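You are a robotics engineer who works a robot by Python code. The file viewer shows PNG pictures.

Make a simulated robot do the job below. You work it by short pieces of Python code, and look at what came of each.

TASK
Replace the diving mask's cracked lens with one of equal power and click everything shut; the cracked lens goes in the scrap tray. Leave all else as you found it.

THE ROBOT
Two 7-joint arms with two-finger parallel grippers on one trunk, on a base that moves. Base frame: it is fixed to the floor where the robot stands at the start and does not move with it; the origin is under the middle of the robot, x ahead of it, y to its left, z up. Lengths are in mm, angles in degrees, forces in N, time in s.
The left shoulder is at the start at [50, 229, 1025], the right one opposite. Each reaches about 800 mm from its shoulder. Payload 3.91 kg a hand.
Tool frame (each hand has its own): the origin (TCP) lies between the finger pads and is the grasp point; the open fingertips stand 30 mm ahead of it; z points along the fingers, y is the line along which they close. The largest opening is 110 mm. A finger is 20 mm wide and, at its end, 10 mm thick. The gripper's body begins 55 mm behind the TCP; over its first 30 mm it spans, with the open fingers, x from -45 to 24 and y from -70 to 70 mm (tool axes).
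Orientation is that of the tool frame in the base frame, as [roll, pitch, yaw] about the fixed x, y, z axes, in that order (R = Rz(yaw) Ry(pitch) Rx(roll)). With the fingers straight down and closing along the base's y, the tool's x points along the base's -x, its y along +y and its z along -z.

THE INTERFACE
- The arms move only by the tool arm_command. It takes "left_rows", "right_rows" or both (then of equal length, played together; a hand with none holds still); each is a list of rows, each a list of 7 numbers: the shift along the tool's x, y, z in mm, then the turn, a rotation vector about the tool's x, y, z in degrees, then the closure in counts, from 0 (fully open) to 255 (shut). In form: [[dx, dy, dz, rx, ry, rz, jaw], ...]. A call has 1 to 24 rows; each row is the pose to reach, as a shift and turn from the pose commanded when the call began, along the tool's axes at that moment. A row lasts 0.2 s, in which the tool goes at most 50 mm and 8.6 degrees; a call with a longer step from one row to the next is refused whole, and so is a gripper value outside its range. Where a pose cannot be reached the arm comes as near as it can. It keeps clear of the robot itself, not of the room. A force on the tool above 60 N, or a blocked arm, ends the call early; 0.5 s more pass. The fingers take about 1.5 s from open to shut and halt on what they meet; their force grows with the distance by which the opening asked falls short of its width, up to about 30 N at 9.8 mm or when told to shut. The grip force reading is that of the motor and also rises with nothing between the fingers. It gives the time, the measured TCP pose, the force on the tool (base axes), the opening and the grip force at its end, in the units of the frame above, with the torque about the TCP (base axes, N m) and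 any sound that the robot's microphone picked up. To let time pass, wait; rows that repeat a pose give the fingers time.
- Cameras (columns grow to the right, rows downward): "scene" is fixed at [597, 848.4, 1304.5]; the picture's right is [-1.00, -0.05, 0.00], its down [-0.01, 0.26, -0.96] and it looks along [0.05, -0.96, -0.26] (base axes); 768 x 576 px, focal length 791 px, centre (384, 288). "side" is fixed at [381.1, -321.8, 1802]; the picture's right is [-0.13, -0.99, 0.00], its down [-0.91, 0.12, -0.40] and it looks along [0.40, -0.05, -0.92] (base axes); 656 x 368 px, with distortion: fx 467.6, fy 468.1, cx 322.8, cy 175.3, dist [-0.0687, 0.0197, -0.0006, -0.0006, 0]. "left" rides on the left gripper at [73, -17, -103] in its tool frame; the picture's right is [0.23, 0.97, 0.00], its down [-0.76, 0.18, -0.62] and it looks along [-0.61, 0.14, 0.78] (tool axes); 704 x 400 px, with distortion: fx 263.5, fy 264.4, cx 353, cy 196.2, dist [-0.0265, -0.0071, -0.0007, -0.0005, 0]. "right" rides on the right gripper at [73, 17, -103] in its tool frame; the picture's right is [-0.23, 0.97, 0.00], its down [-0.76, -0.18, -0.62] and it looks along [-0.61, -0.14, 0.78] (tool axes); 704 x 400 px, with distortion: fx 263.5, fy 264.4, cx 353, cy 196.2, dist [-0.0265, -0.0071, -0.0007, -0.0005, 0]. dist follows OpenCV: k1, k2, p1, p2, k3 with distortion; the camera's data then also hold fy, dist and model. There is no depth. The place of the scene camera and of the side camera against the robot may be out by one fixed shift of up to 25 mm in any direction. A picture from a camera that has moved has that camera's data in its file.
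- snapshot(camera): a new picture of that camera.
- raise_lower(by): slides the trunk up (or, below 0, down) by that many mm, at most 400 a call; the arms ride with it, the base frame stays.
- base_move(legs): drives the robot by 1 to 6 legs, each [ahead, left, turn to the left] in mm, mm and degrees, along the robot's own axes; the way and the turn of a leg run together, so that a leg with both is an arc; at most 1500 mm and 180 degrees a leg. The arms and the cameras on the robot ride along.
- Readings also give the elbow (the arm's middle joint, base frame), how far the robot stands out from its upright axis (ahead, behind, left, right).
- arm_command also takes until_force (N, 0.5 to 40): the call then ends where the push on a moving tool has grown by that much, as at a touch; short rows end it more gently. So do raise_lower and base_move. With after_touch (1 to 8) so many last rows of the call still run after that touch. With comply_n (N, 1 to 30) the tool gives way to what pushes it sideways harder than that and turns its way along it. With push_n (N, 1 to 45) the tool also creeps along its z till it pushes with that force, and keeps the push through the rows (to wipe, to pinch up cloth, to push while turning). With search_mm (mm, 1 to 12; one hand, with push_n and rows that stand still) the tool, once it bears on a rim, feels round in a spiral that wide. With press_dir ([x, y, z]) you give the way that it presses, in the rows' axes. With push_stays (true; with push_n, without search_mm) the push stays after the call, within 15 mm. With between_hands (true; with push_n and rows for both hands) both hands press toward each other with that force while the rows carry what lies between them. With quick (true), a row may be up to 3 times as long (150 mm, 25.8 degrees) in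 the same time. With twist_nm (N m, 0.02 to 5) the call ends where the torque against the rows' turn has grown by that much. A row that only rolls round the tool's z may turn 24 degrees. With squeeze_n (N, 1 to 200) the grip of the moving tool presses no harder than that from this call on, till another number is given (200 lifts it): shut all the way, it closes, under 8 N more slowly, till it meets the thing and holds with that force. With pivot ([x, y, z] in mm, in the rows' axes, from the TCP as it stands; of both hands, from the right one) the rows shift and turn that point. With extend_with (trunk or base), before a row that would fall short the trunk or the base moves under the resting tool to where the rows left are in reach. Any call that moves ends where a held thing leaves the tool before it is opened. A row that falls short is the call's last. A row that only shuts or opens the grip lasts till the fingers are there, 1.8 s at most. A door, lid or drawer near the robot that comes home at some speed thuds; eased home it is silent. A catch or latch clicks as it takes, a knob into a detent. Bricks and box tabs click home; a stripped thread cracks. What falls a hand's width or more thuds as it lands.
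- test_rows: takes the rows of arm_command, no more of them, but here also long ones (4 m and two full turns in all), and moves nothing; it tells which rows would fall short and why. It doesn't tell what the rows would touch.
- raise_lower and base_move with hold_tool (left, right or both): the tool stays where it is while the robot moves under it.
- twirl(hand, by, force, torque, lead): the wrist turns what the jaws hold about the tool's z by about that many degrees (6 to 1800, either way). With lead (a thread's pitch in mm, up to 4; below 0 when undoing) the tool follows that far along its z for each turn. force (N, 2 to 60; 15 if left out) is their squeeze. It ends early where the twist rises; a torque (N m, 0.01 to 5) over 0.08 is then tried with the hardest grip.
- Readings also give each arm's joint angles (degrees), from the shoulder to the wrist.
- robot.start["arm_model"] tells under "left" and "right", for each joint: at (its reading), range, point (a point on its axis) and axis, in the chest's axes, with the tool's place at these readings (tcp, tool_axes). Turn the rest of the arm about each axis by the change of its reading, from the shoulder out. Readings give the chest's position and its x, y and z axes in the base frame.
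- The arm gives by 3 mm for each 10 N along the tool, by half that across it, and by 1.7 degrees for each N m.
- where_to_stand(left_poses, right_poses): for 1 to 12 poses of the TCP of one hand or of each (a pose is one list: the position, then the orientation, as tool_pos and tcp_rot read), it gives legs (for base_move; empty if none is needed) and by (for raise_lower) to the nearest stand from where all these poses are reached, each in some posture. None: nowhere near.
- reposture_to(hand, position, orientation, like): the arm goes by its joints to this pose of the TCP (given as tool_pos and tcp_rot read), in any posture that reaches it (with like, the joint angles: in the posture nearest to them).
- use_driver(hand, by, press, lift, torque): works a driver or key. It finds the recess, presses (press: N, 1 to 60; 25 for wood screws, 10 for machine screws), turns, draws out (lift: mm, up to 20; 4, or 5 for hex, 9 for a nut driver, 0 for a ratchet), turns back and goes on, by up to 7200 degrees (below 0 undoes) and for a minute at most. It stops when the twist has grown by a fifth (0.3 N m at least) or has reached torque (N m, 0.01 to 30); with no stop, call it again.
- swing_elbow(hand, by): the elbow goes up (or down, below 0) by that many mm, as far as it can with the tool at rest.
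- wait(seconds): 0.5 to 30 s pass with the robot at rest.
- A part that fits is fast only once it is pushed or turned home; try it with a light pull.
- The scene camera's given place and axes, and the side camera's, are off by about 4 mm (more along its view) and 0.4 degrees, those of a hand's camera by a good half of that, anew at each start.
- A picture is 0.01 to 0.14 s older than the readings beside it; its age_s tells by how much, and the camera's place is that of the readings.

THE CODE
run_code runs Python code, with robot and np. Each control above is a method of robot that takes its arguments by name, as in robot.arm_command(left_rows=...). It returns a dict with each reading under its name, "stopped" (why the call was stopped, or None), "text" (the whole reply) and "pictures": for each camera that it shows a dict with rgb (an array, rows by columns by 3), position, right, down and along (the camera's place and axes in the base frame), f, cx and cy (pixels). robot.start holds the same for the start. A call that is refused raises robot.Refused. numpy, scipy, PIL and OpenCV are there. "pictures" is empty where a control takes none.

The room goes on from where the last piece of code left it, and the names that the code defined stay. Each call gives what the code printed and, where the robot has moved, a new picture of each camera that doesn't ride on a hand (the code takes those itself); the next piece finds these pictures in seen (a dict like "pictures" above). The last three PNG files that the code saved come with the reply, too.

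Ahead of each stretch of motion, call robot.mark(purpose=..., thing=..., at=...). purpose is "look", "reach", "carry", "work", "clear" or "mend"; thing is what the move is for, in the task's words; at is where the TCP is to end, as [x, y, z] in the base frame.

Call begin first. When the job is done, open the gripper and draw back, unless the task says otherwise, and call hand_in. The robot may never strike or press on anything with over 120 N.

Request:
begin()

```text
The code runs in /workdir/runs/start0.
clock: 0.0
left_tool_pos: [351.5, -17.4, 1048.4]
left_tcp_rot: [-179.8, 0.0, -179.9]
left_wrist_force: [0.0, 0.1, 0.5]
left_moment: [0.02, -0.01, 0.03]
left_grip_width: 109.9
left_gripper_force: 0.1
left_joint angles: [121.0, 12.4, -85.0, 94.2, -58.6, 98.4, -94.4]
left_elbow: [311.5, 275.8, 1185.2]
right_tool_pos: [271.4, -397.5, 1002.2]
right_tcp_rot: [179.9, 0.0, -179.9]
right_wrist_force: [0.0, 0.7, 0.0]
right_moment: [0.03, -0.03, 0.0]
right_grip_width: 110.1
right_gripper_force: 0.0
right_joint angles: [42.0, 100.3, -11.3, 123.4, -65.1, 110.8, -146.7]
right_elbow: [28.4, -534.7, 1075.2]
trunk travel left (down, up): [-245.0, 258.0]
robot x, y, heading: [0.5, 1.0, 0.2]
stands out: [397.0, 295.0, 329.0, 602.0]
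chest position: [-0.9, 0.1, 1024.4]
chest axes: [[1.0, 0.0, 0.0], [0.0, 1.0, 0.0], [0.0, 0.0, 1.0]]
at 0 s; pictures: scene, side
```

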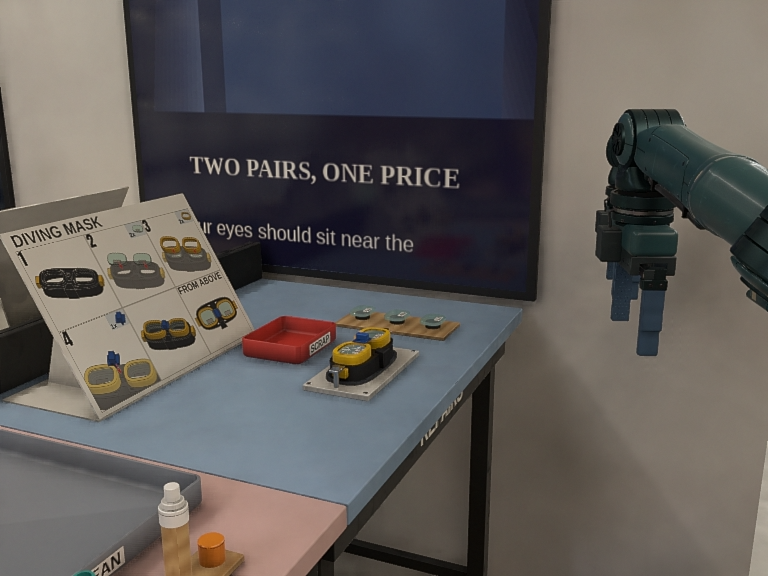

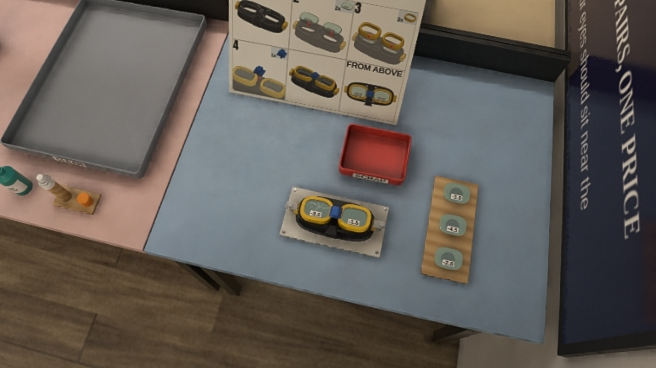

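```python
from PIL import Image
import cv2, json
print(robot.start.keys())
P=robot.start['pictures']
for k,v in P.items():
    print(k,{a:(b if a!='rgb' else b.shape) for a,b in v.items()})
def crop(p,box,s,name):
    im=Image.fromarray(p['rgb'] if isinstance(p,dict) else p).crop(box)
    im=im.resize((int(im.width*s),int(im.height*s)),Image.LANCZOS); im.save(name)
crop(P['scene'],(0,180,260,430),4,'a.png')
crop(P['scene'],(230,290,480,410),5,'b.png')
crop(P['side'],(270,160,490,295),6,'c.png')
print(robot.start['arm_model'])
```

```text
dict_keys(['stopped', 'text', 'clock', 'left_tool_pos', 'left_tcp_rot', 'left_wrist_force', 'left_moment', 'left_grip_width', 'left_gripper_force', 'left_joint angles', 'left_elbow', 'right_tool_pos', 'right_tcp_rot', 'right_wrist_force', 'right_moment', 'right_grip_width', 'right_gripper_force', 'right_joint angles', 'right_elbow', 'trunk travel left (down, up)', 'robot x, y, heading', 'stands out', 'chest position', 'chest axes', 'pictures', 'arm_model'])
scene {'position': array([ 597. ,  848.4, 1304.5]), 'right': array([-0.9986, -0.0535,  0.    ]), 'down': array([-0.0141,  0.2625, -0.9648]), 'along': array([ 0.0516, -0.9634, -0.2629]), 'f': 791.3, 'cx': 384.0, 'cy': 288.0, 'age_s': 0.027, 'rgb': (576, 768, 3)}
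right {'position': array([ 198.7, -379.8, 1102.4]), 'right': array([0.2257, 0.9742, 0.0011]), 'down': array([ 0.7607, -0.1769,  0.6246]), 'along': array([ 0.6086, -0.1401, -0.781 ]), 'f': 263.5, 'cx': 353.0, 'cy': 196.2, 'fy': 264.4, 'dist': array([-0.0265, -0.0071, -0.0007, -0.0005,  0.    ]), 'model': 'radial', 'age_s': 0.041, 'rgb': (400, 704, 3)}
left {'position': array([ 280.2,  -33.8, 1151.6]), 'right': array([-0.2289,  0.9734, -0.002 ]), 'down': array([0.7613, 0.1802, 0.6229]), 'along': array([ 0.6068,  0.1411, -0.7823]), 'f': 263.5, 'cx': 353.0, 'cy': 196.2, 'fy': 264.4, 'dist': array([-0.0265, -0.0071, -0.0007, -0.0005,  0.    ]), 'model': 'radial', 'age_s': 0.053, 'rgb': (400, 704, 3)}
side {'position': array([ 381.1, -321.8, 1802. ]), 'right': array([-0.1292, -0.9916,  0.    ]), 'down': array([-0.9085,  0.1184, -0.4008]), 'along': array([ 0.3974, -0.0518, -0.9162]), 'f': 467.6, 'cx': 322.8, 'cy': 175.3, 'fy': 468.1, 'dist': array([-0.0687,  0.0197, -0.0006, -0.0006,  0.    ]), 'model': 'radial', 'age_s': 0.033, 'rgb': (368, 656, 3)}
{'left': {'at': [121.01, 12.37, -85.04, 94.2, -58.61, 98.38, -94.36], 'range': [[-66.0, 170.0], [-23.0, 147.0], [-147.0, 147.0], [2.0, 144.0], [-164.0, 164.0], [-115.0, 115.0], [-172.0, 172.0]], 'point': [[50.0, 164.6, 0.0], [50.0, 229.0, 0.0], [127.9, 248.9, 46.8], [312.3, 275.9, 159.7], [336.5, 184.1, 184.1], [352.2, -17.1, 214.0], [352.2, -17.1, 159.0]], 'axis': [[0.0, -1.0, 0.0], [-0.5152, 0.0, 0.8571], [-0.8372, -0.2142, -0.5033], [0.5291, -0.0844, -0.8443], [-0.0766, 0.9862, -0.1466], [0.997, 0.0775, 0.0002], [-0.0003, 0.0009, 1.0]], 'slides': [False, False, False, False, False, False, False], 'tcp': [352.2, -17.3, 24.0], 'tool_axes': [[-1.0, -0.0014, -0.0003], [-0.0014, 1.0, -0.0009], [0.0003, -0.0009, -1.0]]}, 'right': {'at':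 [42.05, 100.29, -11.33, 123.42, -65.13, 110.82, -146.74], 'range': [[-66.0, 170.0], [-23.0, 147.0], [-147.0, 147.0], [2.0, 144.0], [-164.0, 164.0], [-115.0, 115.0], [-172.0, 172.0]], 'point': [[50.0, -164.6, 0.0], [50.0, -229.0, 0.0], [38.9, -320.5, 12.3], [30.1, -534.7, 51.4], [112.6, -502.3, 93.4], [272.0, -397.7, 165.8], [272.0, -397.8, 110.8]], 'axis': [[0.0, -1.0, 0.0], [-0.7426, 0.0, -0.6697], [-0.1197, -0.9839, 0.1327], [-0.5002, 0.1752, 0.848], [0.7817, 0.5126, 0.3552], [-0.5483, 0.8363, -0.0003], [0.0, -0.0003, -1.0]], 'slides': [False, False, False, False, False, False, False], 'tcp': [272.0, -397.8, -24.2], 'tool_axes': [[-1.0, 0.0001, 0.0], [0.0001, 1.0, -0.0003], [0.0, -0.0003, -1.0]]}}
at 0 s; pictures: a.png, b.png, c.png
```

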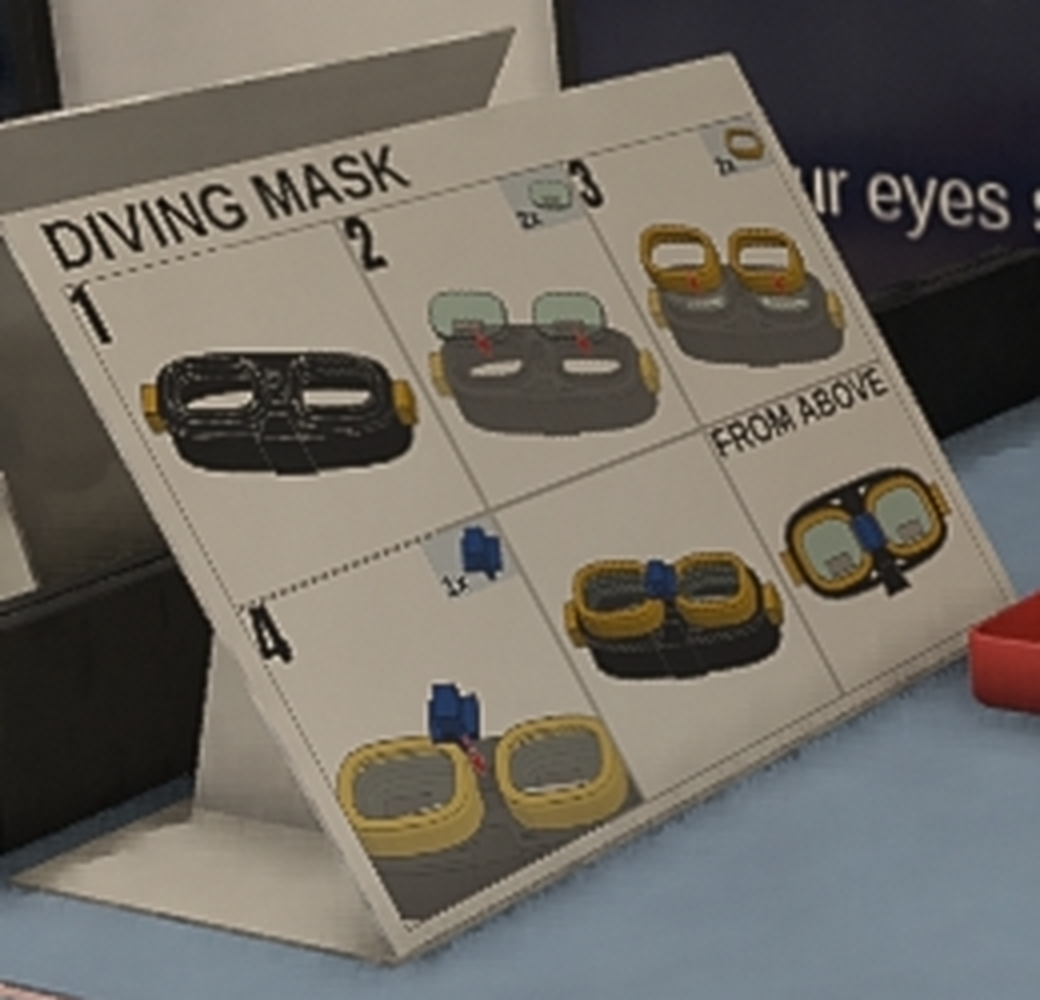

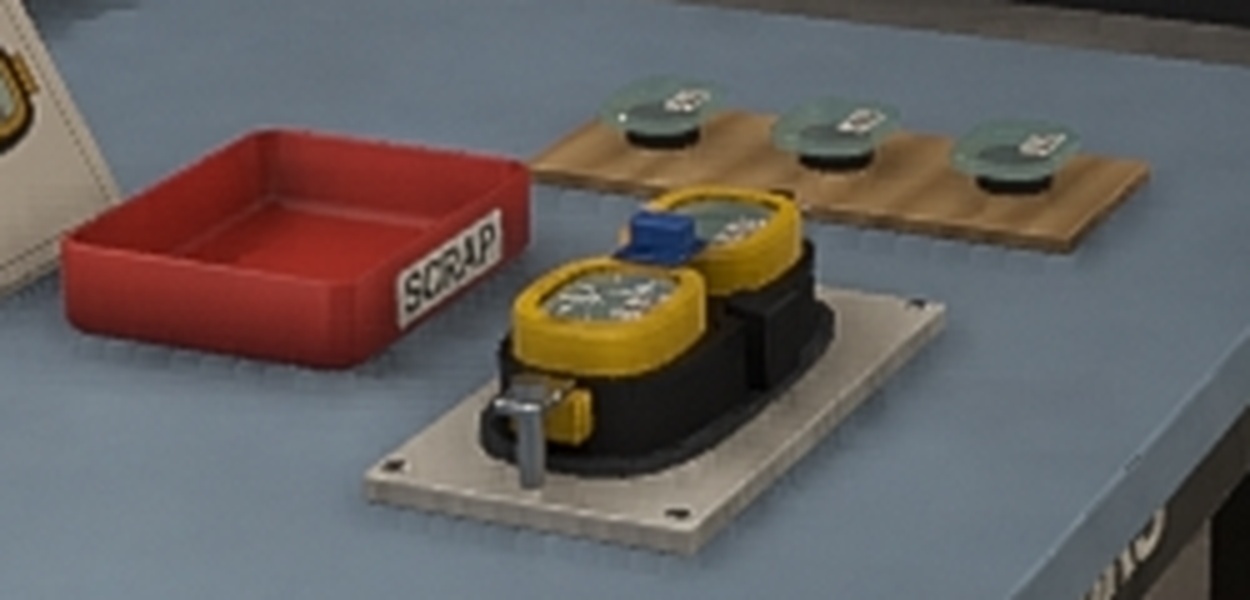

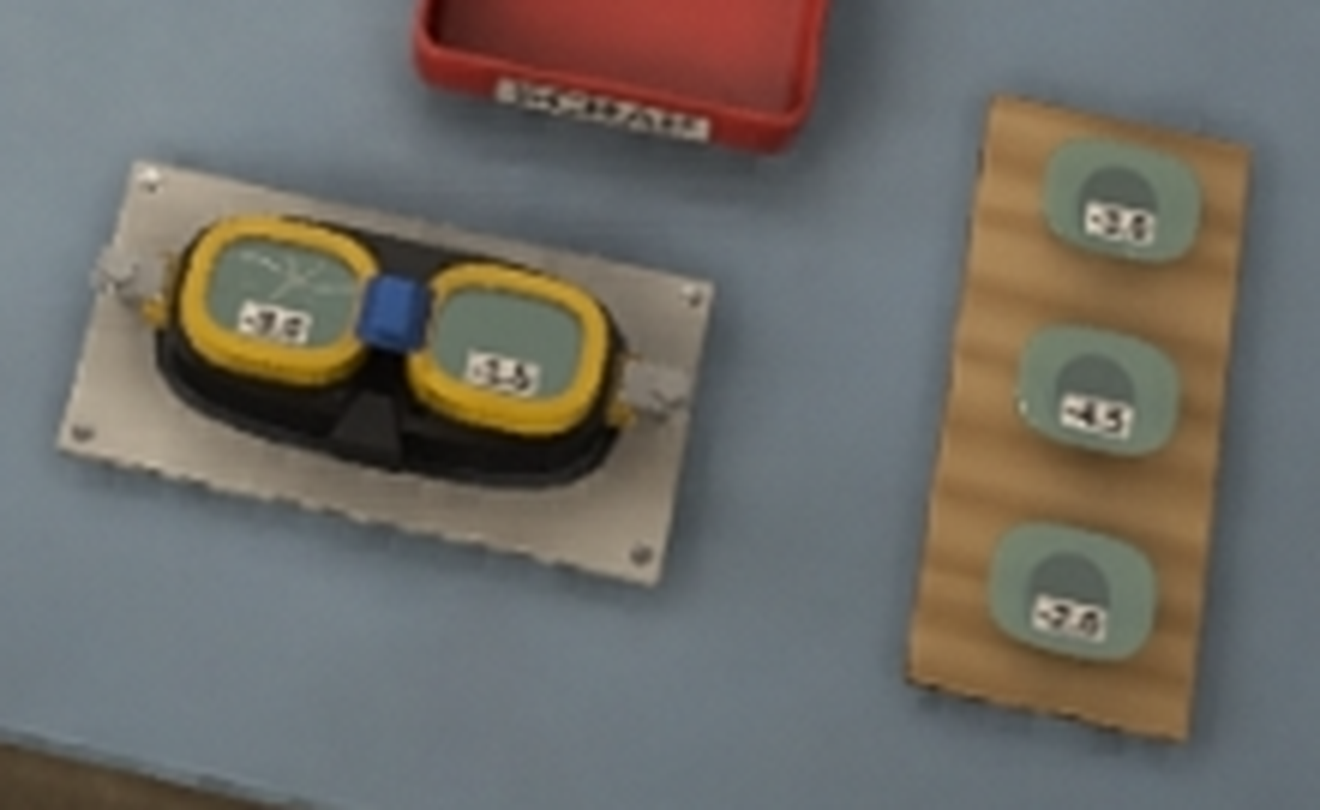

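```python
def ray(p,u,v):
    K=np.array([[p['f'],0,p['cx']],[0,p.get('fy',p['f']),p['cy']],[0,0,1]])
    d=np.array(p.get('dist',np.zeros(5)),float)
    x,y=cv2.undistortPoints(np.array([[[u,v]]],float),K,d)[0,0]
    r=np.array(p['along'])+x*np.array(p['right'])+y*np.array(p['down'])
    return np.array(p['position'],float),r/np.linalg.norm(r)
def onz(p,u,v,z):
    o,r=ray(p,u,v); return o+r*(z-o[2])/r[2]
def tri(*obs):
    A=np.zeros((3,3));b=np.zeros(3);rs=[]
    for p,u,v in obs:
        o,r=ray(p,u,v);M=np.eye(3)-np.outer(r,r);A+=M;b+=M@o;rs.append((o,M))
    X=np.linalg.solve(A,b)
    return X.round(1),[round(float(np.linalg.norm(M@(X-o))),1) for o,M in rs]
def proj(p,X):
    X=np.atleast_2d(np.array(X,float))-np.array(p['position'])
    c=np.stack([X@np.array(p['right']),X@np.array(p['down']),X@np.array(p['along'])],1)
    K=np.array([[p['f'],0,p['cx']],[0,p.get('fy',p['f']),p['cy']],[0,0,1]])
    d=np.array(p.get('dist',np.zeros(5)),float)
    return cv2.projectPoints(c,np.zeros(3),np.zeros(3),K,d)[0][:,0]
sc=lambda u,v:(P['scene'],230+u/5-.5,290+v/5-.5)
sd=lambda u,v:(P['side'],270+u/6-.5,160+v/6-.5)
for n,a,b in [('plate far-left',(364,476),(135,160)),('plate near-left',(696,530),(57,447)),('plate near-right',(945,304),(660,583)),
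 ('screw fl',(393,466),(149,181)),('screw nl',(678,514),(82,432)),('screw nr',(916,303),(641,554)),
 ('board nl',(1072,242),(906,680)),('board nr',(1150,163),(1188,741)),('clip top',(663,220),(392,307)),
 ('lens far',(660,104),(1122,200)),('lens mid',(836,125),(1098,390)),('lens near',(1016,148),(1073,592)),('cracked',(608,294),(283,292))]:
    print(n,tri(sc(*a),sd(*b)))
crop(P['left'],(0,0,704,400),2,'a.png');crop(P['right'],(0,0,704,400),2,'b.png');crop(P['side'],(215,0,435,130),6,'c.png')
```

```text
plate far-left (array([ 786.5, -304.7,  829.8]), [1.1, 1.1])
plate near-left (array([ 679. , -265.5,  830.7]), [1.0, 1.0])
plate near-right (array([ 603.9, -471.7,  830.4]), [2.9, 2.9])
screw fl (array([ 777.4, -309. ,  831.4]), [1.7, 1.7])
screw nl (array([ 684.2, -275. ,  831.4]), [2.0, 2.0])
screw nr (array([ 614.4, -466.5,  832.5]), [2.6, 2.6])
board nl (array([ 558.3, -551.6,  827.4]), [2.1, 2.1])
board nr (array([ 524.7, -644.8,  828.9]), [3.2, 3.2])
clip top (array([ 697.5, -387.9,  888.1]), [2.1, 2.1])
lens far (array([ 720.1, -664.6,  843.5]), [3.3, 3.3])
lens mid (array([ 648.9, -638. ,  844.4]), [2.8, 2.8])
lens near (array([ 578.3, -612.1,  844.4]), [2.9, 2.9])
cracked (array([ 712.5, -351.8,  874.8]), [2.0, 2.0])
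at 0 s; pictures: a.png, b.png, c.png
```

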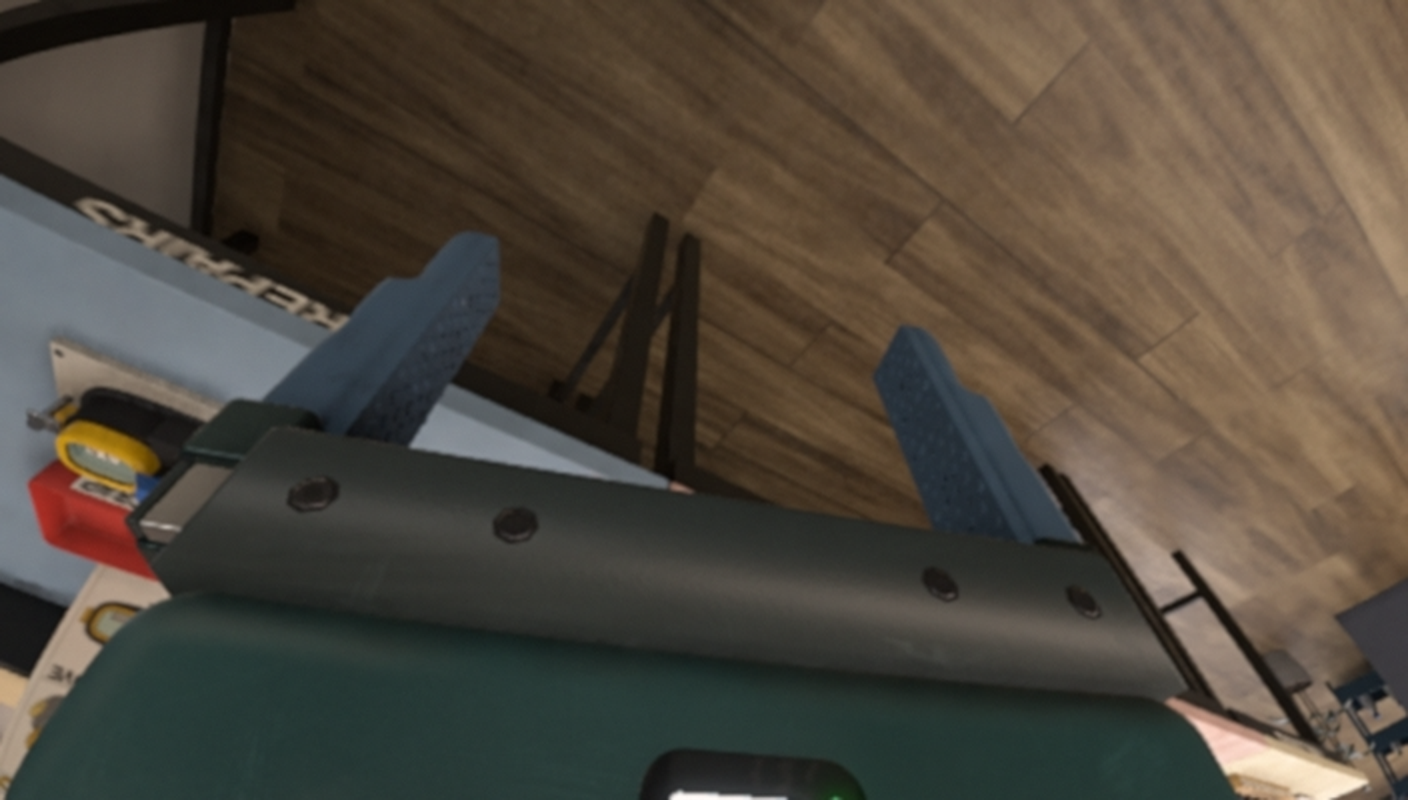

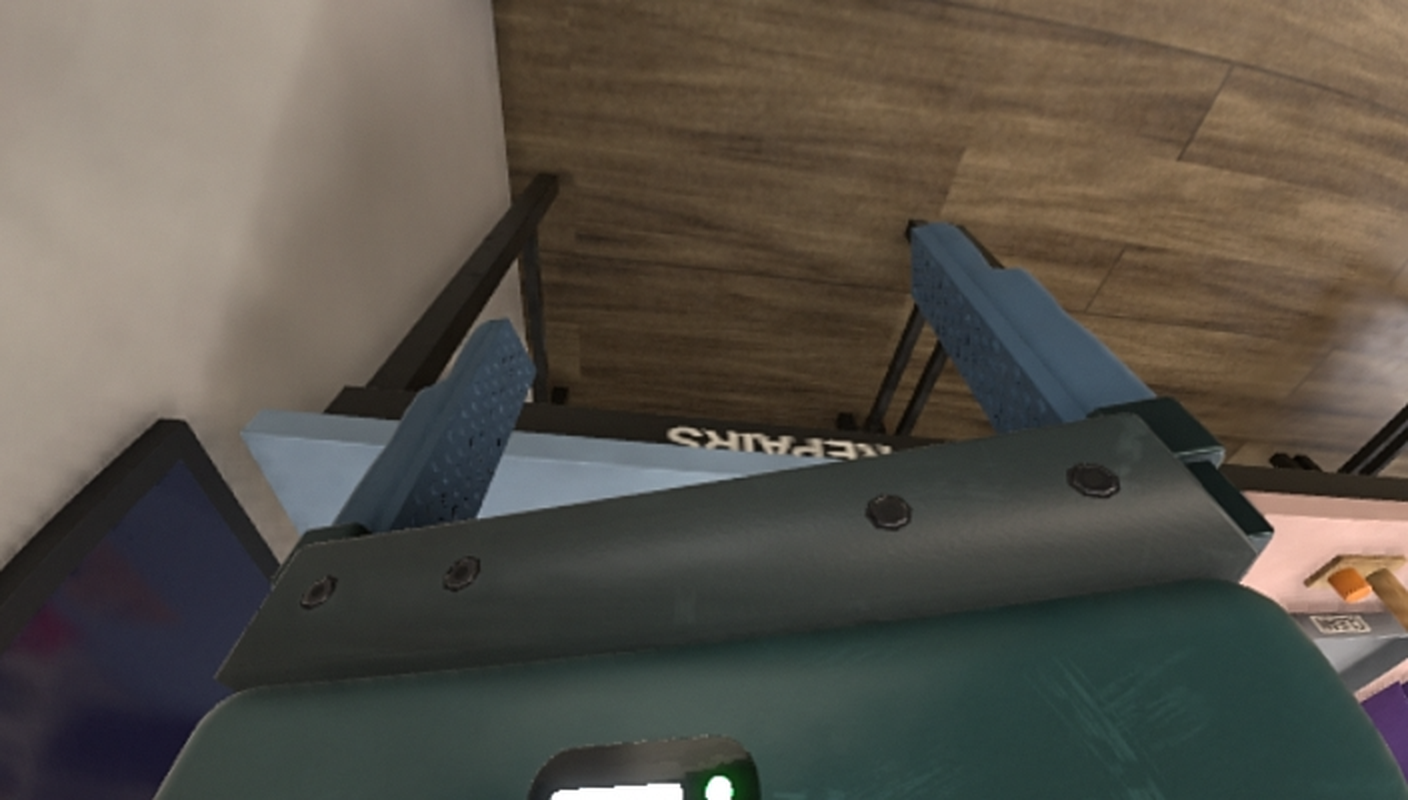

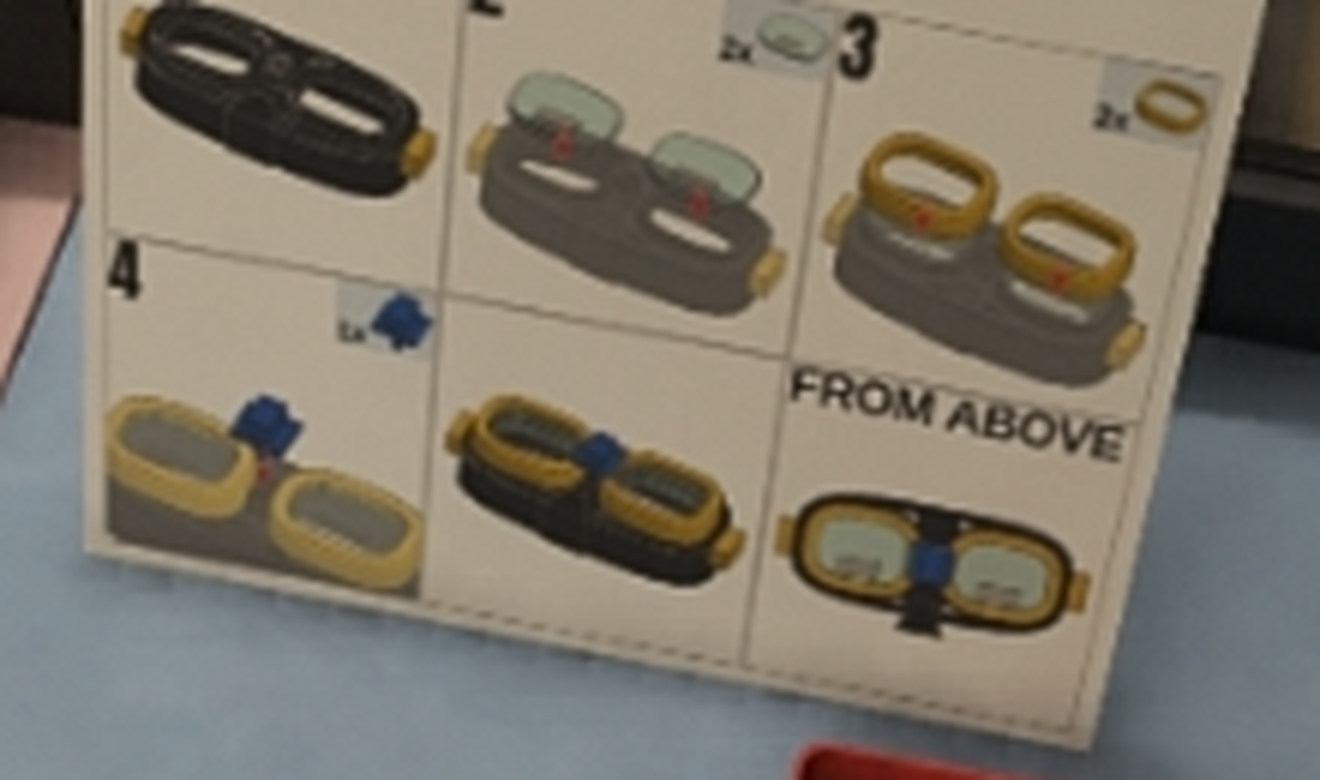

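```python
th=np.radians(-20.0)
A=np.array([np.cos(th),np.sin(th),0]);L=np.array([-np.sin(th),np.cos(th),0]);Z=np.array([0,0,1.])
tc=lambda X:np.array([np.dot(X,A),np.dot(X,L),X[2]]).round(1)
def show(n,r): print(n,r,tc(r[0]))
show('table corner right',tri((P['scene'],522,308),(P['side'],543,341)))
show('table corner right+hand',tri((P['scene'],522,308),(P['side'],543,341),(P['right'],121,216)))
show('table corner left',tri((P['scene'],347,506),(P['side'],145,249)))
show('poster corner',tri((P['scene'],535,300),(P['side'],558,354)))
for n,(u,v) in dict(a=(255,100),b=(247,0)).items(): 
    X=onz(P['right'],u,v,0);print('wall foot',X.round(),tc(X))
show('card bl',tri((P['scene'],99,420),(P['side'],229,92)))
show('card br',tri((P['scene'],254,331),(P['side'],396,125)))
for n,(u,v) in dict(nl=(339,167),nr=(405,179),fr=(412,135),fl=(347,124)).items():
    X=onz(P['side'],u,v,855);print('tray',n,X.round(),tc(X),proj(P['scene'],X))
for X in [(697.5,-387.9,888.1),(720.1,-664.6,843.5),(712.5,-351.8,874.8)]: print(tc(np.array(X)))
# average several still pictures to cut grain
def avg(cam,n=6):
    ps=[robot.snapshot(camera=cam)['pictures'][cam] for _ in range(n)]
    p=dict(ps[-1]);p['rgb']=np.mean([q['rgb'].astype(float) for q in ps],0).round().astype(np.uint8);return p
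S0=avg('scene');D0=avg('side')
crop(S0,(300,315,425,405),10,'a.png');crop(D0,(275,180,395,260),10,'b.png');crop(D0,(425,175,485,280),9,'c.png')
```

```text
table corner right (array([ 388.5, -771.8,  822.4]), [2.3, 2.3]) [ 629.  -592.4  822.4]
table corner right+hand (array([ 384.9, -778. ,  818.3]), [5.6, 4.5, 6.9]) [ 627.8 -599.4  818.3]
table corner left (array([684.6,  28.3, 816.7]), [0.5, 0.5]) [633.6 260.7 816.7]
poster corner (array([ 359.9, -788.4,  835.8]), [2.2, 2.2]) [ 607.8 -617.8  835.8]
wall foot [ 467. -860.    0.] [ 732.7 -648.5    0. ]
wall foot [ 145. -737.    0.] [ 388.3 -642.7    0. ]
card bl (array([1061.1, -174.6,  822.6]), [0.6, 0.6]) [1056.8  198.8  822.6]
card br (array([ 916.5, -567.9,  827.5]), [4.6, 4.6]) [1055.5 -220.2  827.5]
tray nl [ 807. -414.  855.] [ 900.  -112.7  855. ] [[300.23742865 346.48274517]]
tray nr [ 760. -554.  855.] [ 903.3 -261.   855. ] [[337.26089718 321.84550824]]
tray fr [ 866. -592.  855.] [1016.  -260.5  855. ] [[284.45007527 314.9206024 ]]
tray fl [ 913. -448.  855.] [1011.6 -108.5  855. ] [[242.89230168 338.86922236]]
[ 788.1 -125.9  888.1]
[ 904.  -378.2  843.5]
[789.9 -86.9 874.8]
at 0 s; pictures: a.png, b.png, c.png
```

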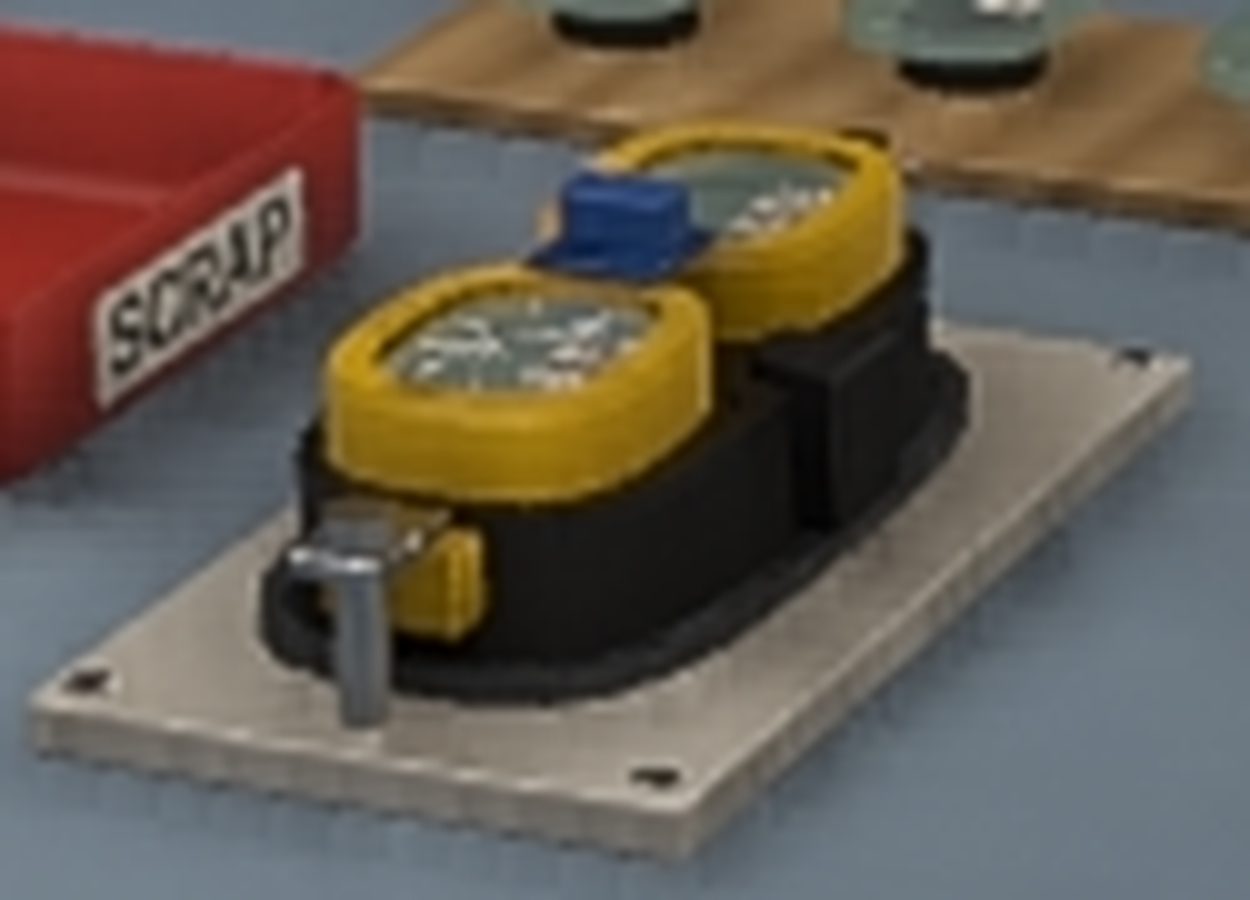

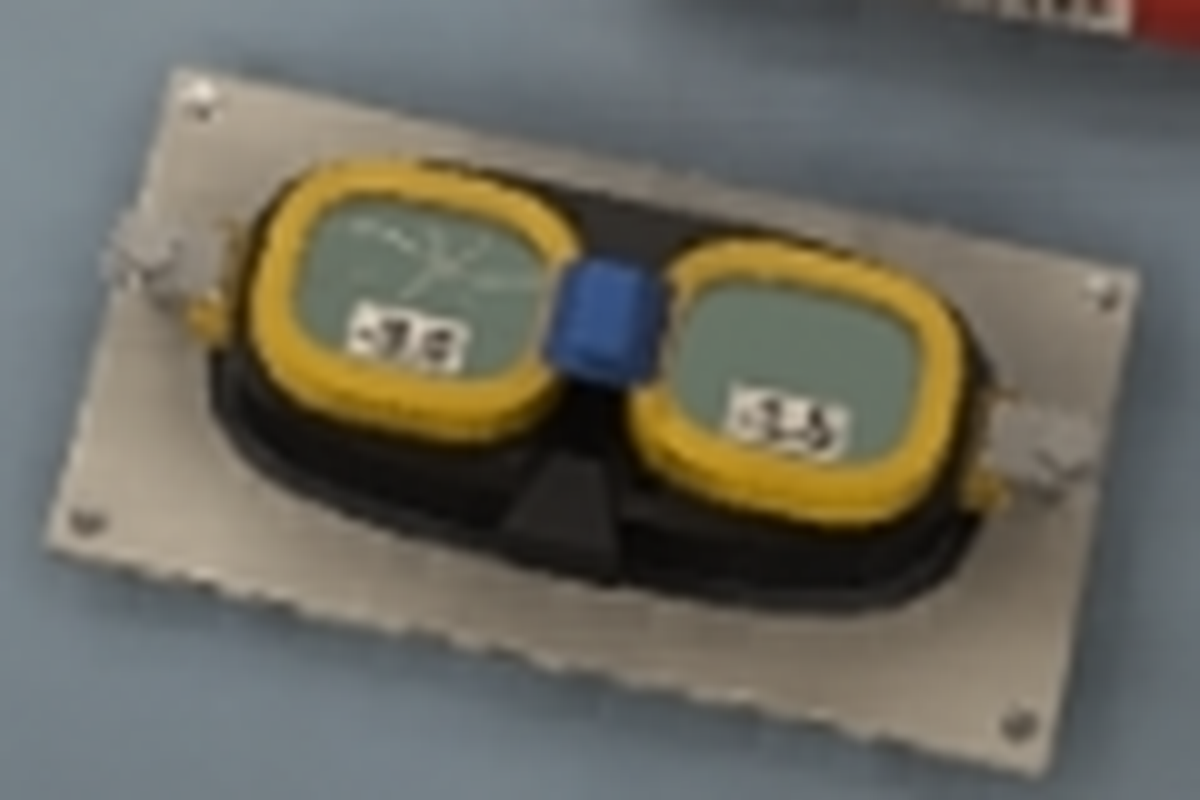

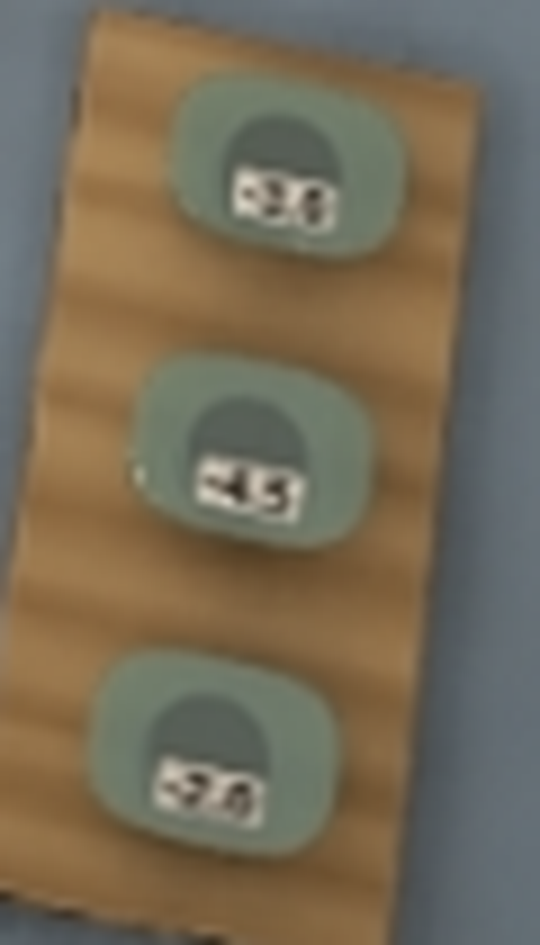

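```python
from scipy.spatial.transform import Rotation as Rot, Slerp
from scipy.optimize import least_squares
for c,u,v in [('left',330,107),('left',346,118),('right',457,111),('right',274,88),('left',147,3),('left',0,28)]:
    print(c,tc(onz(P[c],u,v,0)))
W=lambda a,l,z:a*A+l*L+z*Z
def Rdown(xdeg):
    # tool x heading in base frame
    x=np.array([np.cos(np.radians(xdeg)),np.sin(np.radians(xdeg)),0]);z=-Z
    return np.stack([x,np.cross(z,x),z],1)
eul=lambda R:Rot.from_matrix(R).as_euler('xyz',degrees=True)
mat=lambda e:Rot.from_euler('xyz',e,degrees=True).as_matrix()
AM=robot.start['arm_model']
def fk(h,q):
    m=AM[h];R=np.eye(3);t=np.zeros(3);pts=[]
    for i in range(7):
        ax=np.array(m['axis'][i]);p=np.array(m['point'][i]);pts.append(R@p+t)
        Ri=Rot.from_rotvec(ax/np.linalg.norm(ax)*np.radians(q[i]-m['at'][i])).as_matrix()
        t=t+R@(p-Ri@p);R=R@Ri
    return R@np.array(m['tcp'])+t,R@np.array(m['tool_axes']).T,np.array(pts)
def ik(h,X,R,q0):
    rg=np.array(AM[h]['range'])
    def f(q):
        x,r,_=fk(h,q)
        return np.r_[x-X,300*Rot.from_matrix(r@R.T).as_rotvec(),0.02*(q-q0)]
    s=least_squares(f,np.clip(q0,rg[:,0]+1,rg[:,1]-1),bounds=(rg[:,0],rg[:,1]))
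    return s.x,np.linalg.norm(s.fun[:6])
def chk(a,l,hd,cz=1025):
    Rb=Rot.from_euler('z',hd,degrees=True).as_matrix();c=W(a,l,cz)
    for h,n,X,xs in [('left','clip',W(788,-126,908),(160,70)),('right','ring',W(790,-87,895),(250,70)),('right','tray',W(950,-185,865),(250,70)),('right','spare',W(904,-378,868),(250,70))]:
        for xd in xs:
            q,e=ik(h,Rb.T@(X-c),Rb.T@Rdown(xd),np.array(AM[h]['at']))
            print(h,n,xd,q.round(),round(e,1),'elbow',tc(Rb@fk(h,q)[2][3]+c))
chk(340,-20,-20)
pose=lambda X,R:list(map(float,np.r_[X,eul(R)]))
print(robot.where_to_stand(left_poses=[pose(W(788,-126,908),Rdown(160))],right_poses=[pose(X,Rdown(250)) for X in (W(790,-87,895),W(955,-185,865),W(904,-378,868))]))
```

```text
left [679.4 205.2   0. ]
left [683.2 291.1   0. ]
right [675.5 205.4   0. ]
right [ 674.5 -566.6    0. ]
left [ 706.7 -550.     0. ]
left [ 1104.7 -1118.6     0. ]
left clip 160 [ 106.   -6.  -98.   69.  -72.   87. -106.] 0.0 elbow [ 685.1  156.4 1106.4]
left clip 70 [  95.   -2.  -84.   87.  -90.   95. -172.] 74.9 elbow [ 697.7  179.5 1056.2]
right ring 250 [  93.   24.  -83.  111.  -90.   98. -172.] 90.5 elbow [ 681.1 -356.  1043.3]
right ring 70 [-66. 147.  72. 106. -72.  77. -22.] 43.4 elbow [ 639.4 -401.8 1129.4]
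right tray 250 [ 126.   16. -147.  104.  -96.   37. -172.] 183.6 elbow [ 644.4 -323.8 1186.9]
right tray 70 [  78.   15.  -53.   53. -121.  108.  -61.] 0.0 elbow [ 689.8 -311.1  972.6]
right spare 250 [ 125.   40. -147.  114. -112.   50. -172.] 221.5 elbow [ 601.2 -438.7 1151.1]
right spare 70 [  70.   40.  -45.   67. -118.  112.  -74.] 0.0 elbow [ 627.7 -436.4  955. ]
{'stopped': None, 'text': 'legs: [[375.0, -225.0, 0.0]]\nby: 0.0', 'legs': [[375.0, -225.0, 0.0]], 'by': 0.0, 'pictures': {}}
at 0 s; pictures: scene, side
```

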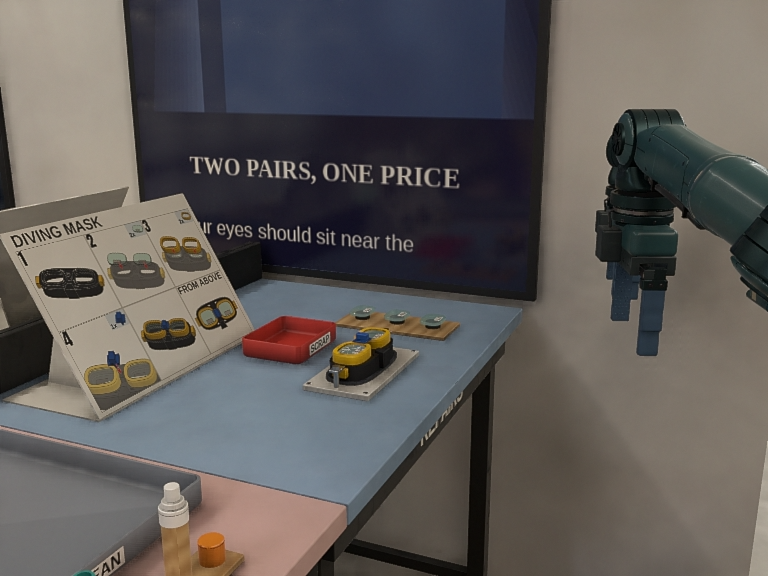

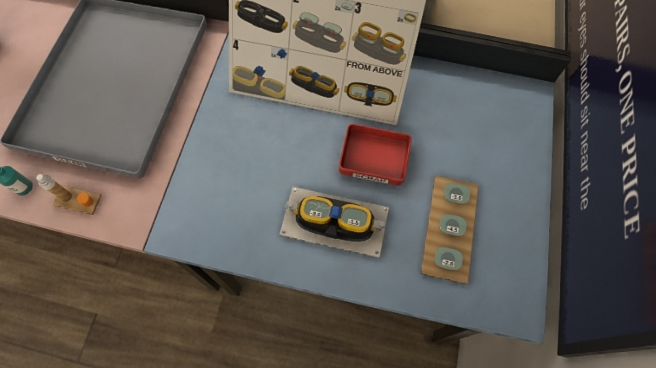

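```python
def chk(a,l,hd,cz=1025):
    Rb=Rot.from_euler('z',hd,degrees=True).as_matrix();c=W(a,l,cz)
    for h,n,X,xd in [('left','clip',W(788,-126,908),160),('left','clip hi',W(788,-126,980),160),('right','ring',W(790,-87,895),70),('right','park',W(690,-250,858),70),('right','tray',W(950,-185,865),70),('right','spare',W(904,-378,868),70)]:
        q,e=ik(h,Rb.T@(X-c),Rb.T@Rdown(xd),np.array(AM[h]['at']) if h=='left' else np.array([100,30,-80,85,-80,90,-30.]))
        print(h,n,xd,q.round(),round(e,1),'elbow',tc(Rb@fk(h,q)[2][3]+c))
chk(330,0,-20);print();chk(330,0,-20,1085)
```

```text
left clip 160 [ 105.  -11.  -98.   61.  -72.   88. -109.] 0.0 elbow [ 670.6  150.8 1102. ]
left clip hi 160 [ 112.  -12.  -94.   55.  -68.   95. -112.] 0.0 elbow [ 657.6  142.6 1134.5]
right ring 70 [ 97.  28. -88.  96. -83.  94. -22.] 0.0 elbow [ 660.8 -357.2 1059.8]
right park 70 [ 93.  65. -88. 126. -87.  93. -29.] 0.0 elbow [ 527.4 -502.3 1032.6]
right tray 70 [ 93.  19. -90.  49. -88.  92. -61.] 0.0 elbow [ 678.5 -313.4 1041.4]
right spare 70 [ 94.  46. -90.  61. -89.  93. -75.] 0.0 elbow [ 609.9 -437.4 1039.5]

left clip 160 [ 100.  -11. -102.   63.  -75.   82. -108.] 0.0 elbow [ 677.1  151.4 1132.2]
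left clip hi 160 [ 106.  -11.  -97.   60.  -71.   89. -110.] 0.0 elbow [ 668.9  150.  1167.6]
right ring 70 [ 91.  28. -92.  97. -89.  89. -21.] 0.0 elbow [ 662.1 -359.  1090.6]
right park 70 [ 86.  65. -94. 126. -95.  85. -29.] 0.0 elbow [ 528.1 -501.9 1074.5]
right tray 70 [ 88.  19. -92.  49. -90.  87. -61.] 0.0 elbow [ 678.7 -313.3 1072.7]
right spare 70 [ 88.  46. -91.  61. -90.  87. -75.] 0.0 elbow [ 609.9 -437.7 1075.6]
at 0 s; pictures: none, as the robot has not moved
```

```python
fl=lambda X:[round(float(v),1) for v in X]
robot.mark(purpose='reach',thing="diving mask's bridge clip",at=fl(W(788,-126,908)))
r=robot.base_move(legs=[[326,-59,-20.2]])
print(r['text']); last=r
print(tc(np.r_[r['robot x, y, heading'][:2],0]))
```

```text
clock: 2.3
left_tool_pos: [629.7, -249.6, 1048.7]
left_tcp_rot: [-180.0, 0.0, 160.1]
left_wrist_force: [-0.1, -0.2, -0.2]
left_moment: [0.04, -0.01, 0.0]
left_grip_width: 109.9
left_gripper_force: 0.2
left_joint angles: [121.0, 12.4, -85.0, 94.2, -58.6, 98.4, -94.4]
left_elbow: [693.9, 38.6, 1187.0]
right_tool_pos: [424.6, -579.6, 1001.0]
right_tcp_rot: [-180.0, 0.0, 160.0]
right_wrist_force: [0.2, 1.5, -0.4]
right_moment: [0.01, 0.01, -0.03]
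right_grip_width: 110.1
right_gripper_force: 0.0
right_joint angles: [42.0, 100.3, -11.3, 123.4, -65.1, 110.8, -146.7]
right_elbow: [151.1, -627.6, 1073.7]
trunk travel left (down, up): [-245.0, 258.0]
robot x, y, heading: [305.0, -114.2, -20.1]
stands out: [397.0, 295.0, 330.0, 601.0]
chest position: [305.4, -114.8, 1024.4]
chest axes: [[0.9398, -0.3418, 0.0003], [0.3418, 0.9398, -0.0003], [-0.0002, 0.0004, 1.0]]
[325.7  -3.    0. ]
at 2 s; pictures: scene, side
```

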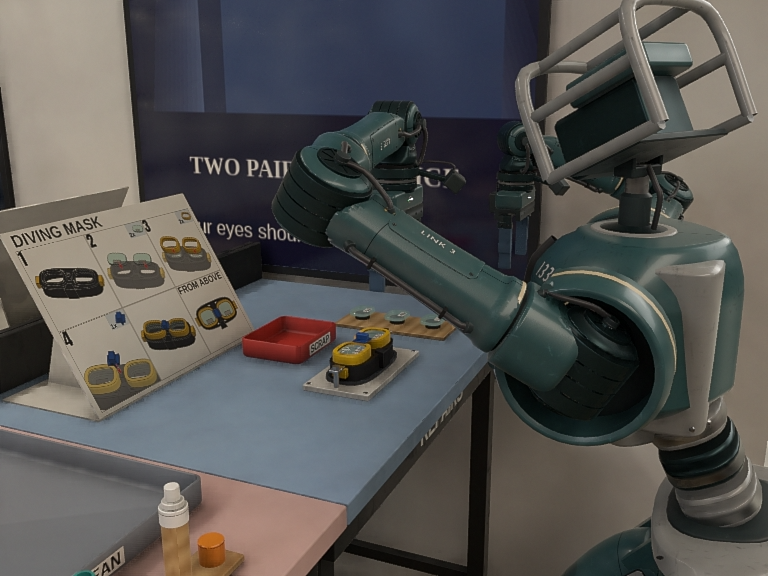

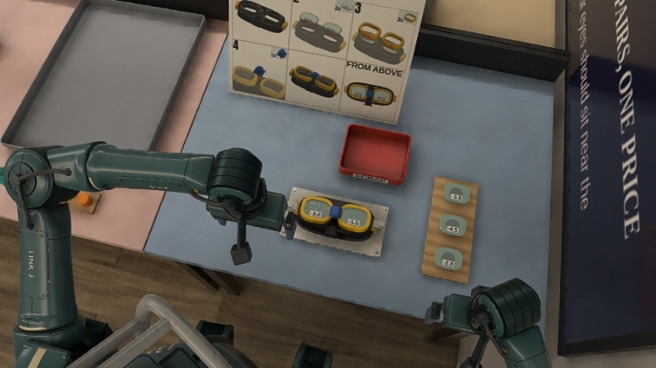

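```python
L1=avg('left',4);R1=avg('right',4)
crop(L1,(0,0,704,400),2,'a.png');crop(R1,(0,0,704,400),2,'b.png')
print(proj(L1,[W(788,-126,888),(684.2,-275,831.4),(614.4,-466.5,832.5)])*2, proj(R1,[W(788,-126,888),(684.2,-275,831.4),(614.4,-466.5,832.5)])*2)
```

```text
[[483.79182154 318.46551108]
 [676.95675004 235.61109582]
 [335.90334837 161.71427358]] [[1241.41487779  428.31134973]
 [1367.85098302  272.72393859]
 [1029.7020848   335.69359147]]
at 2 s; pictures: a.png, b.png
```

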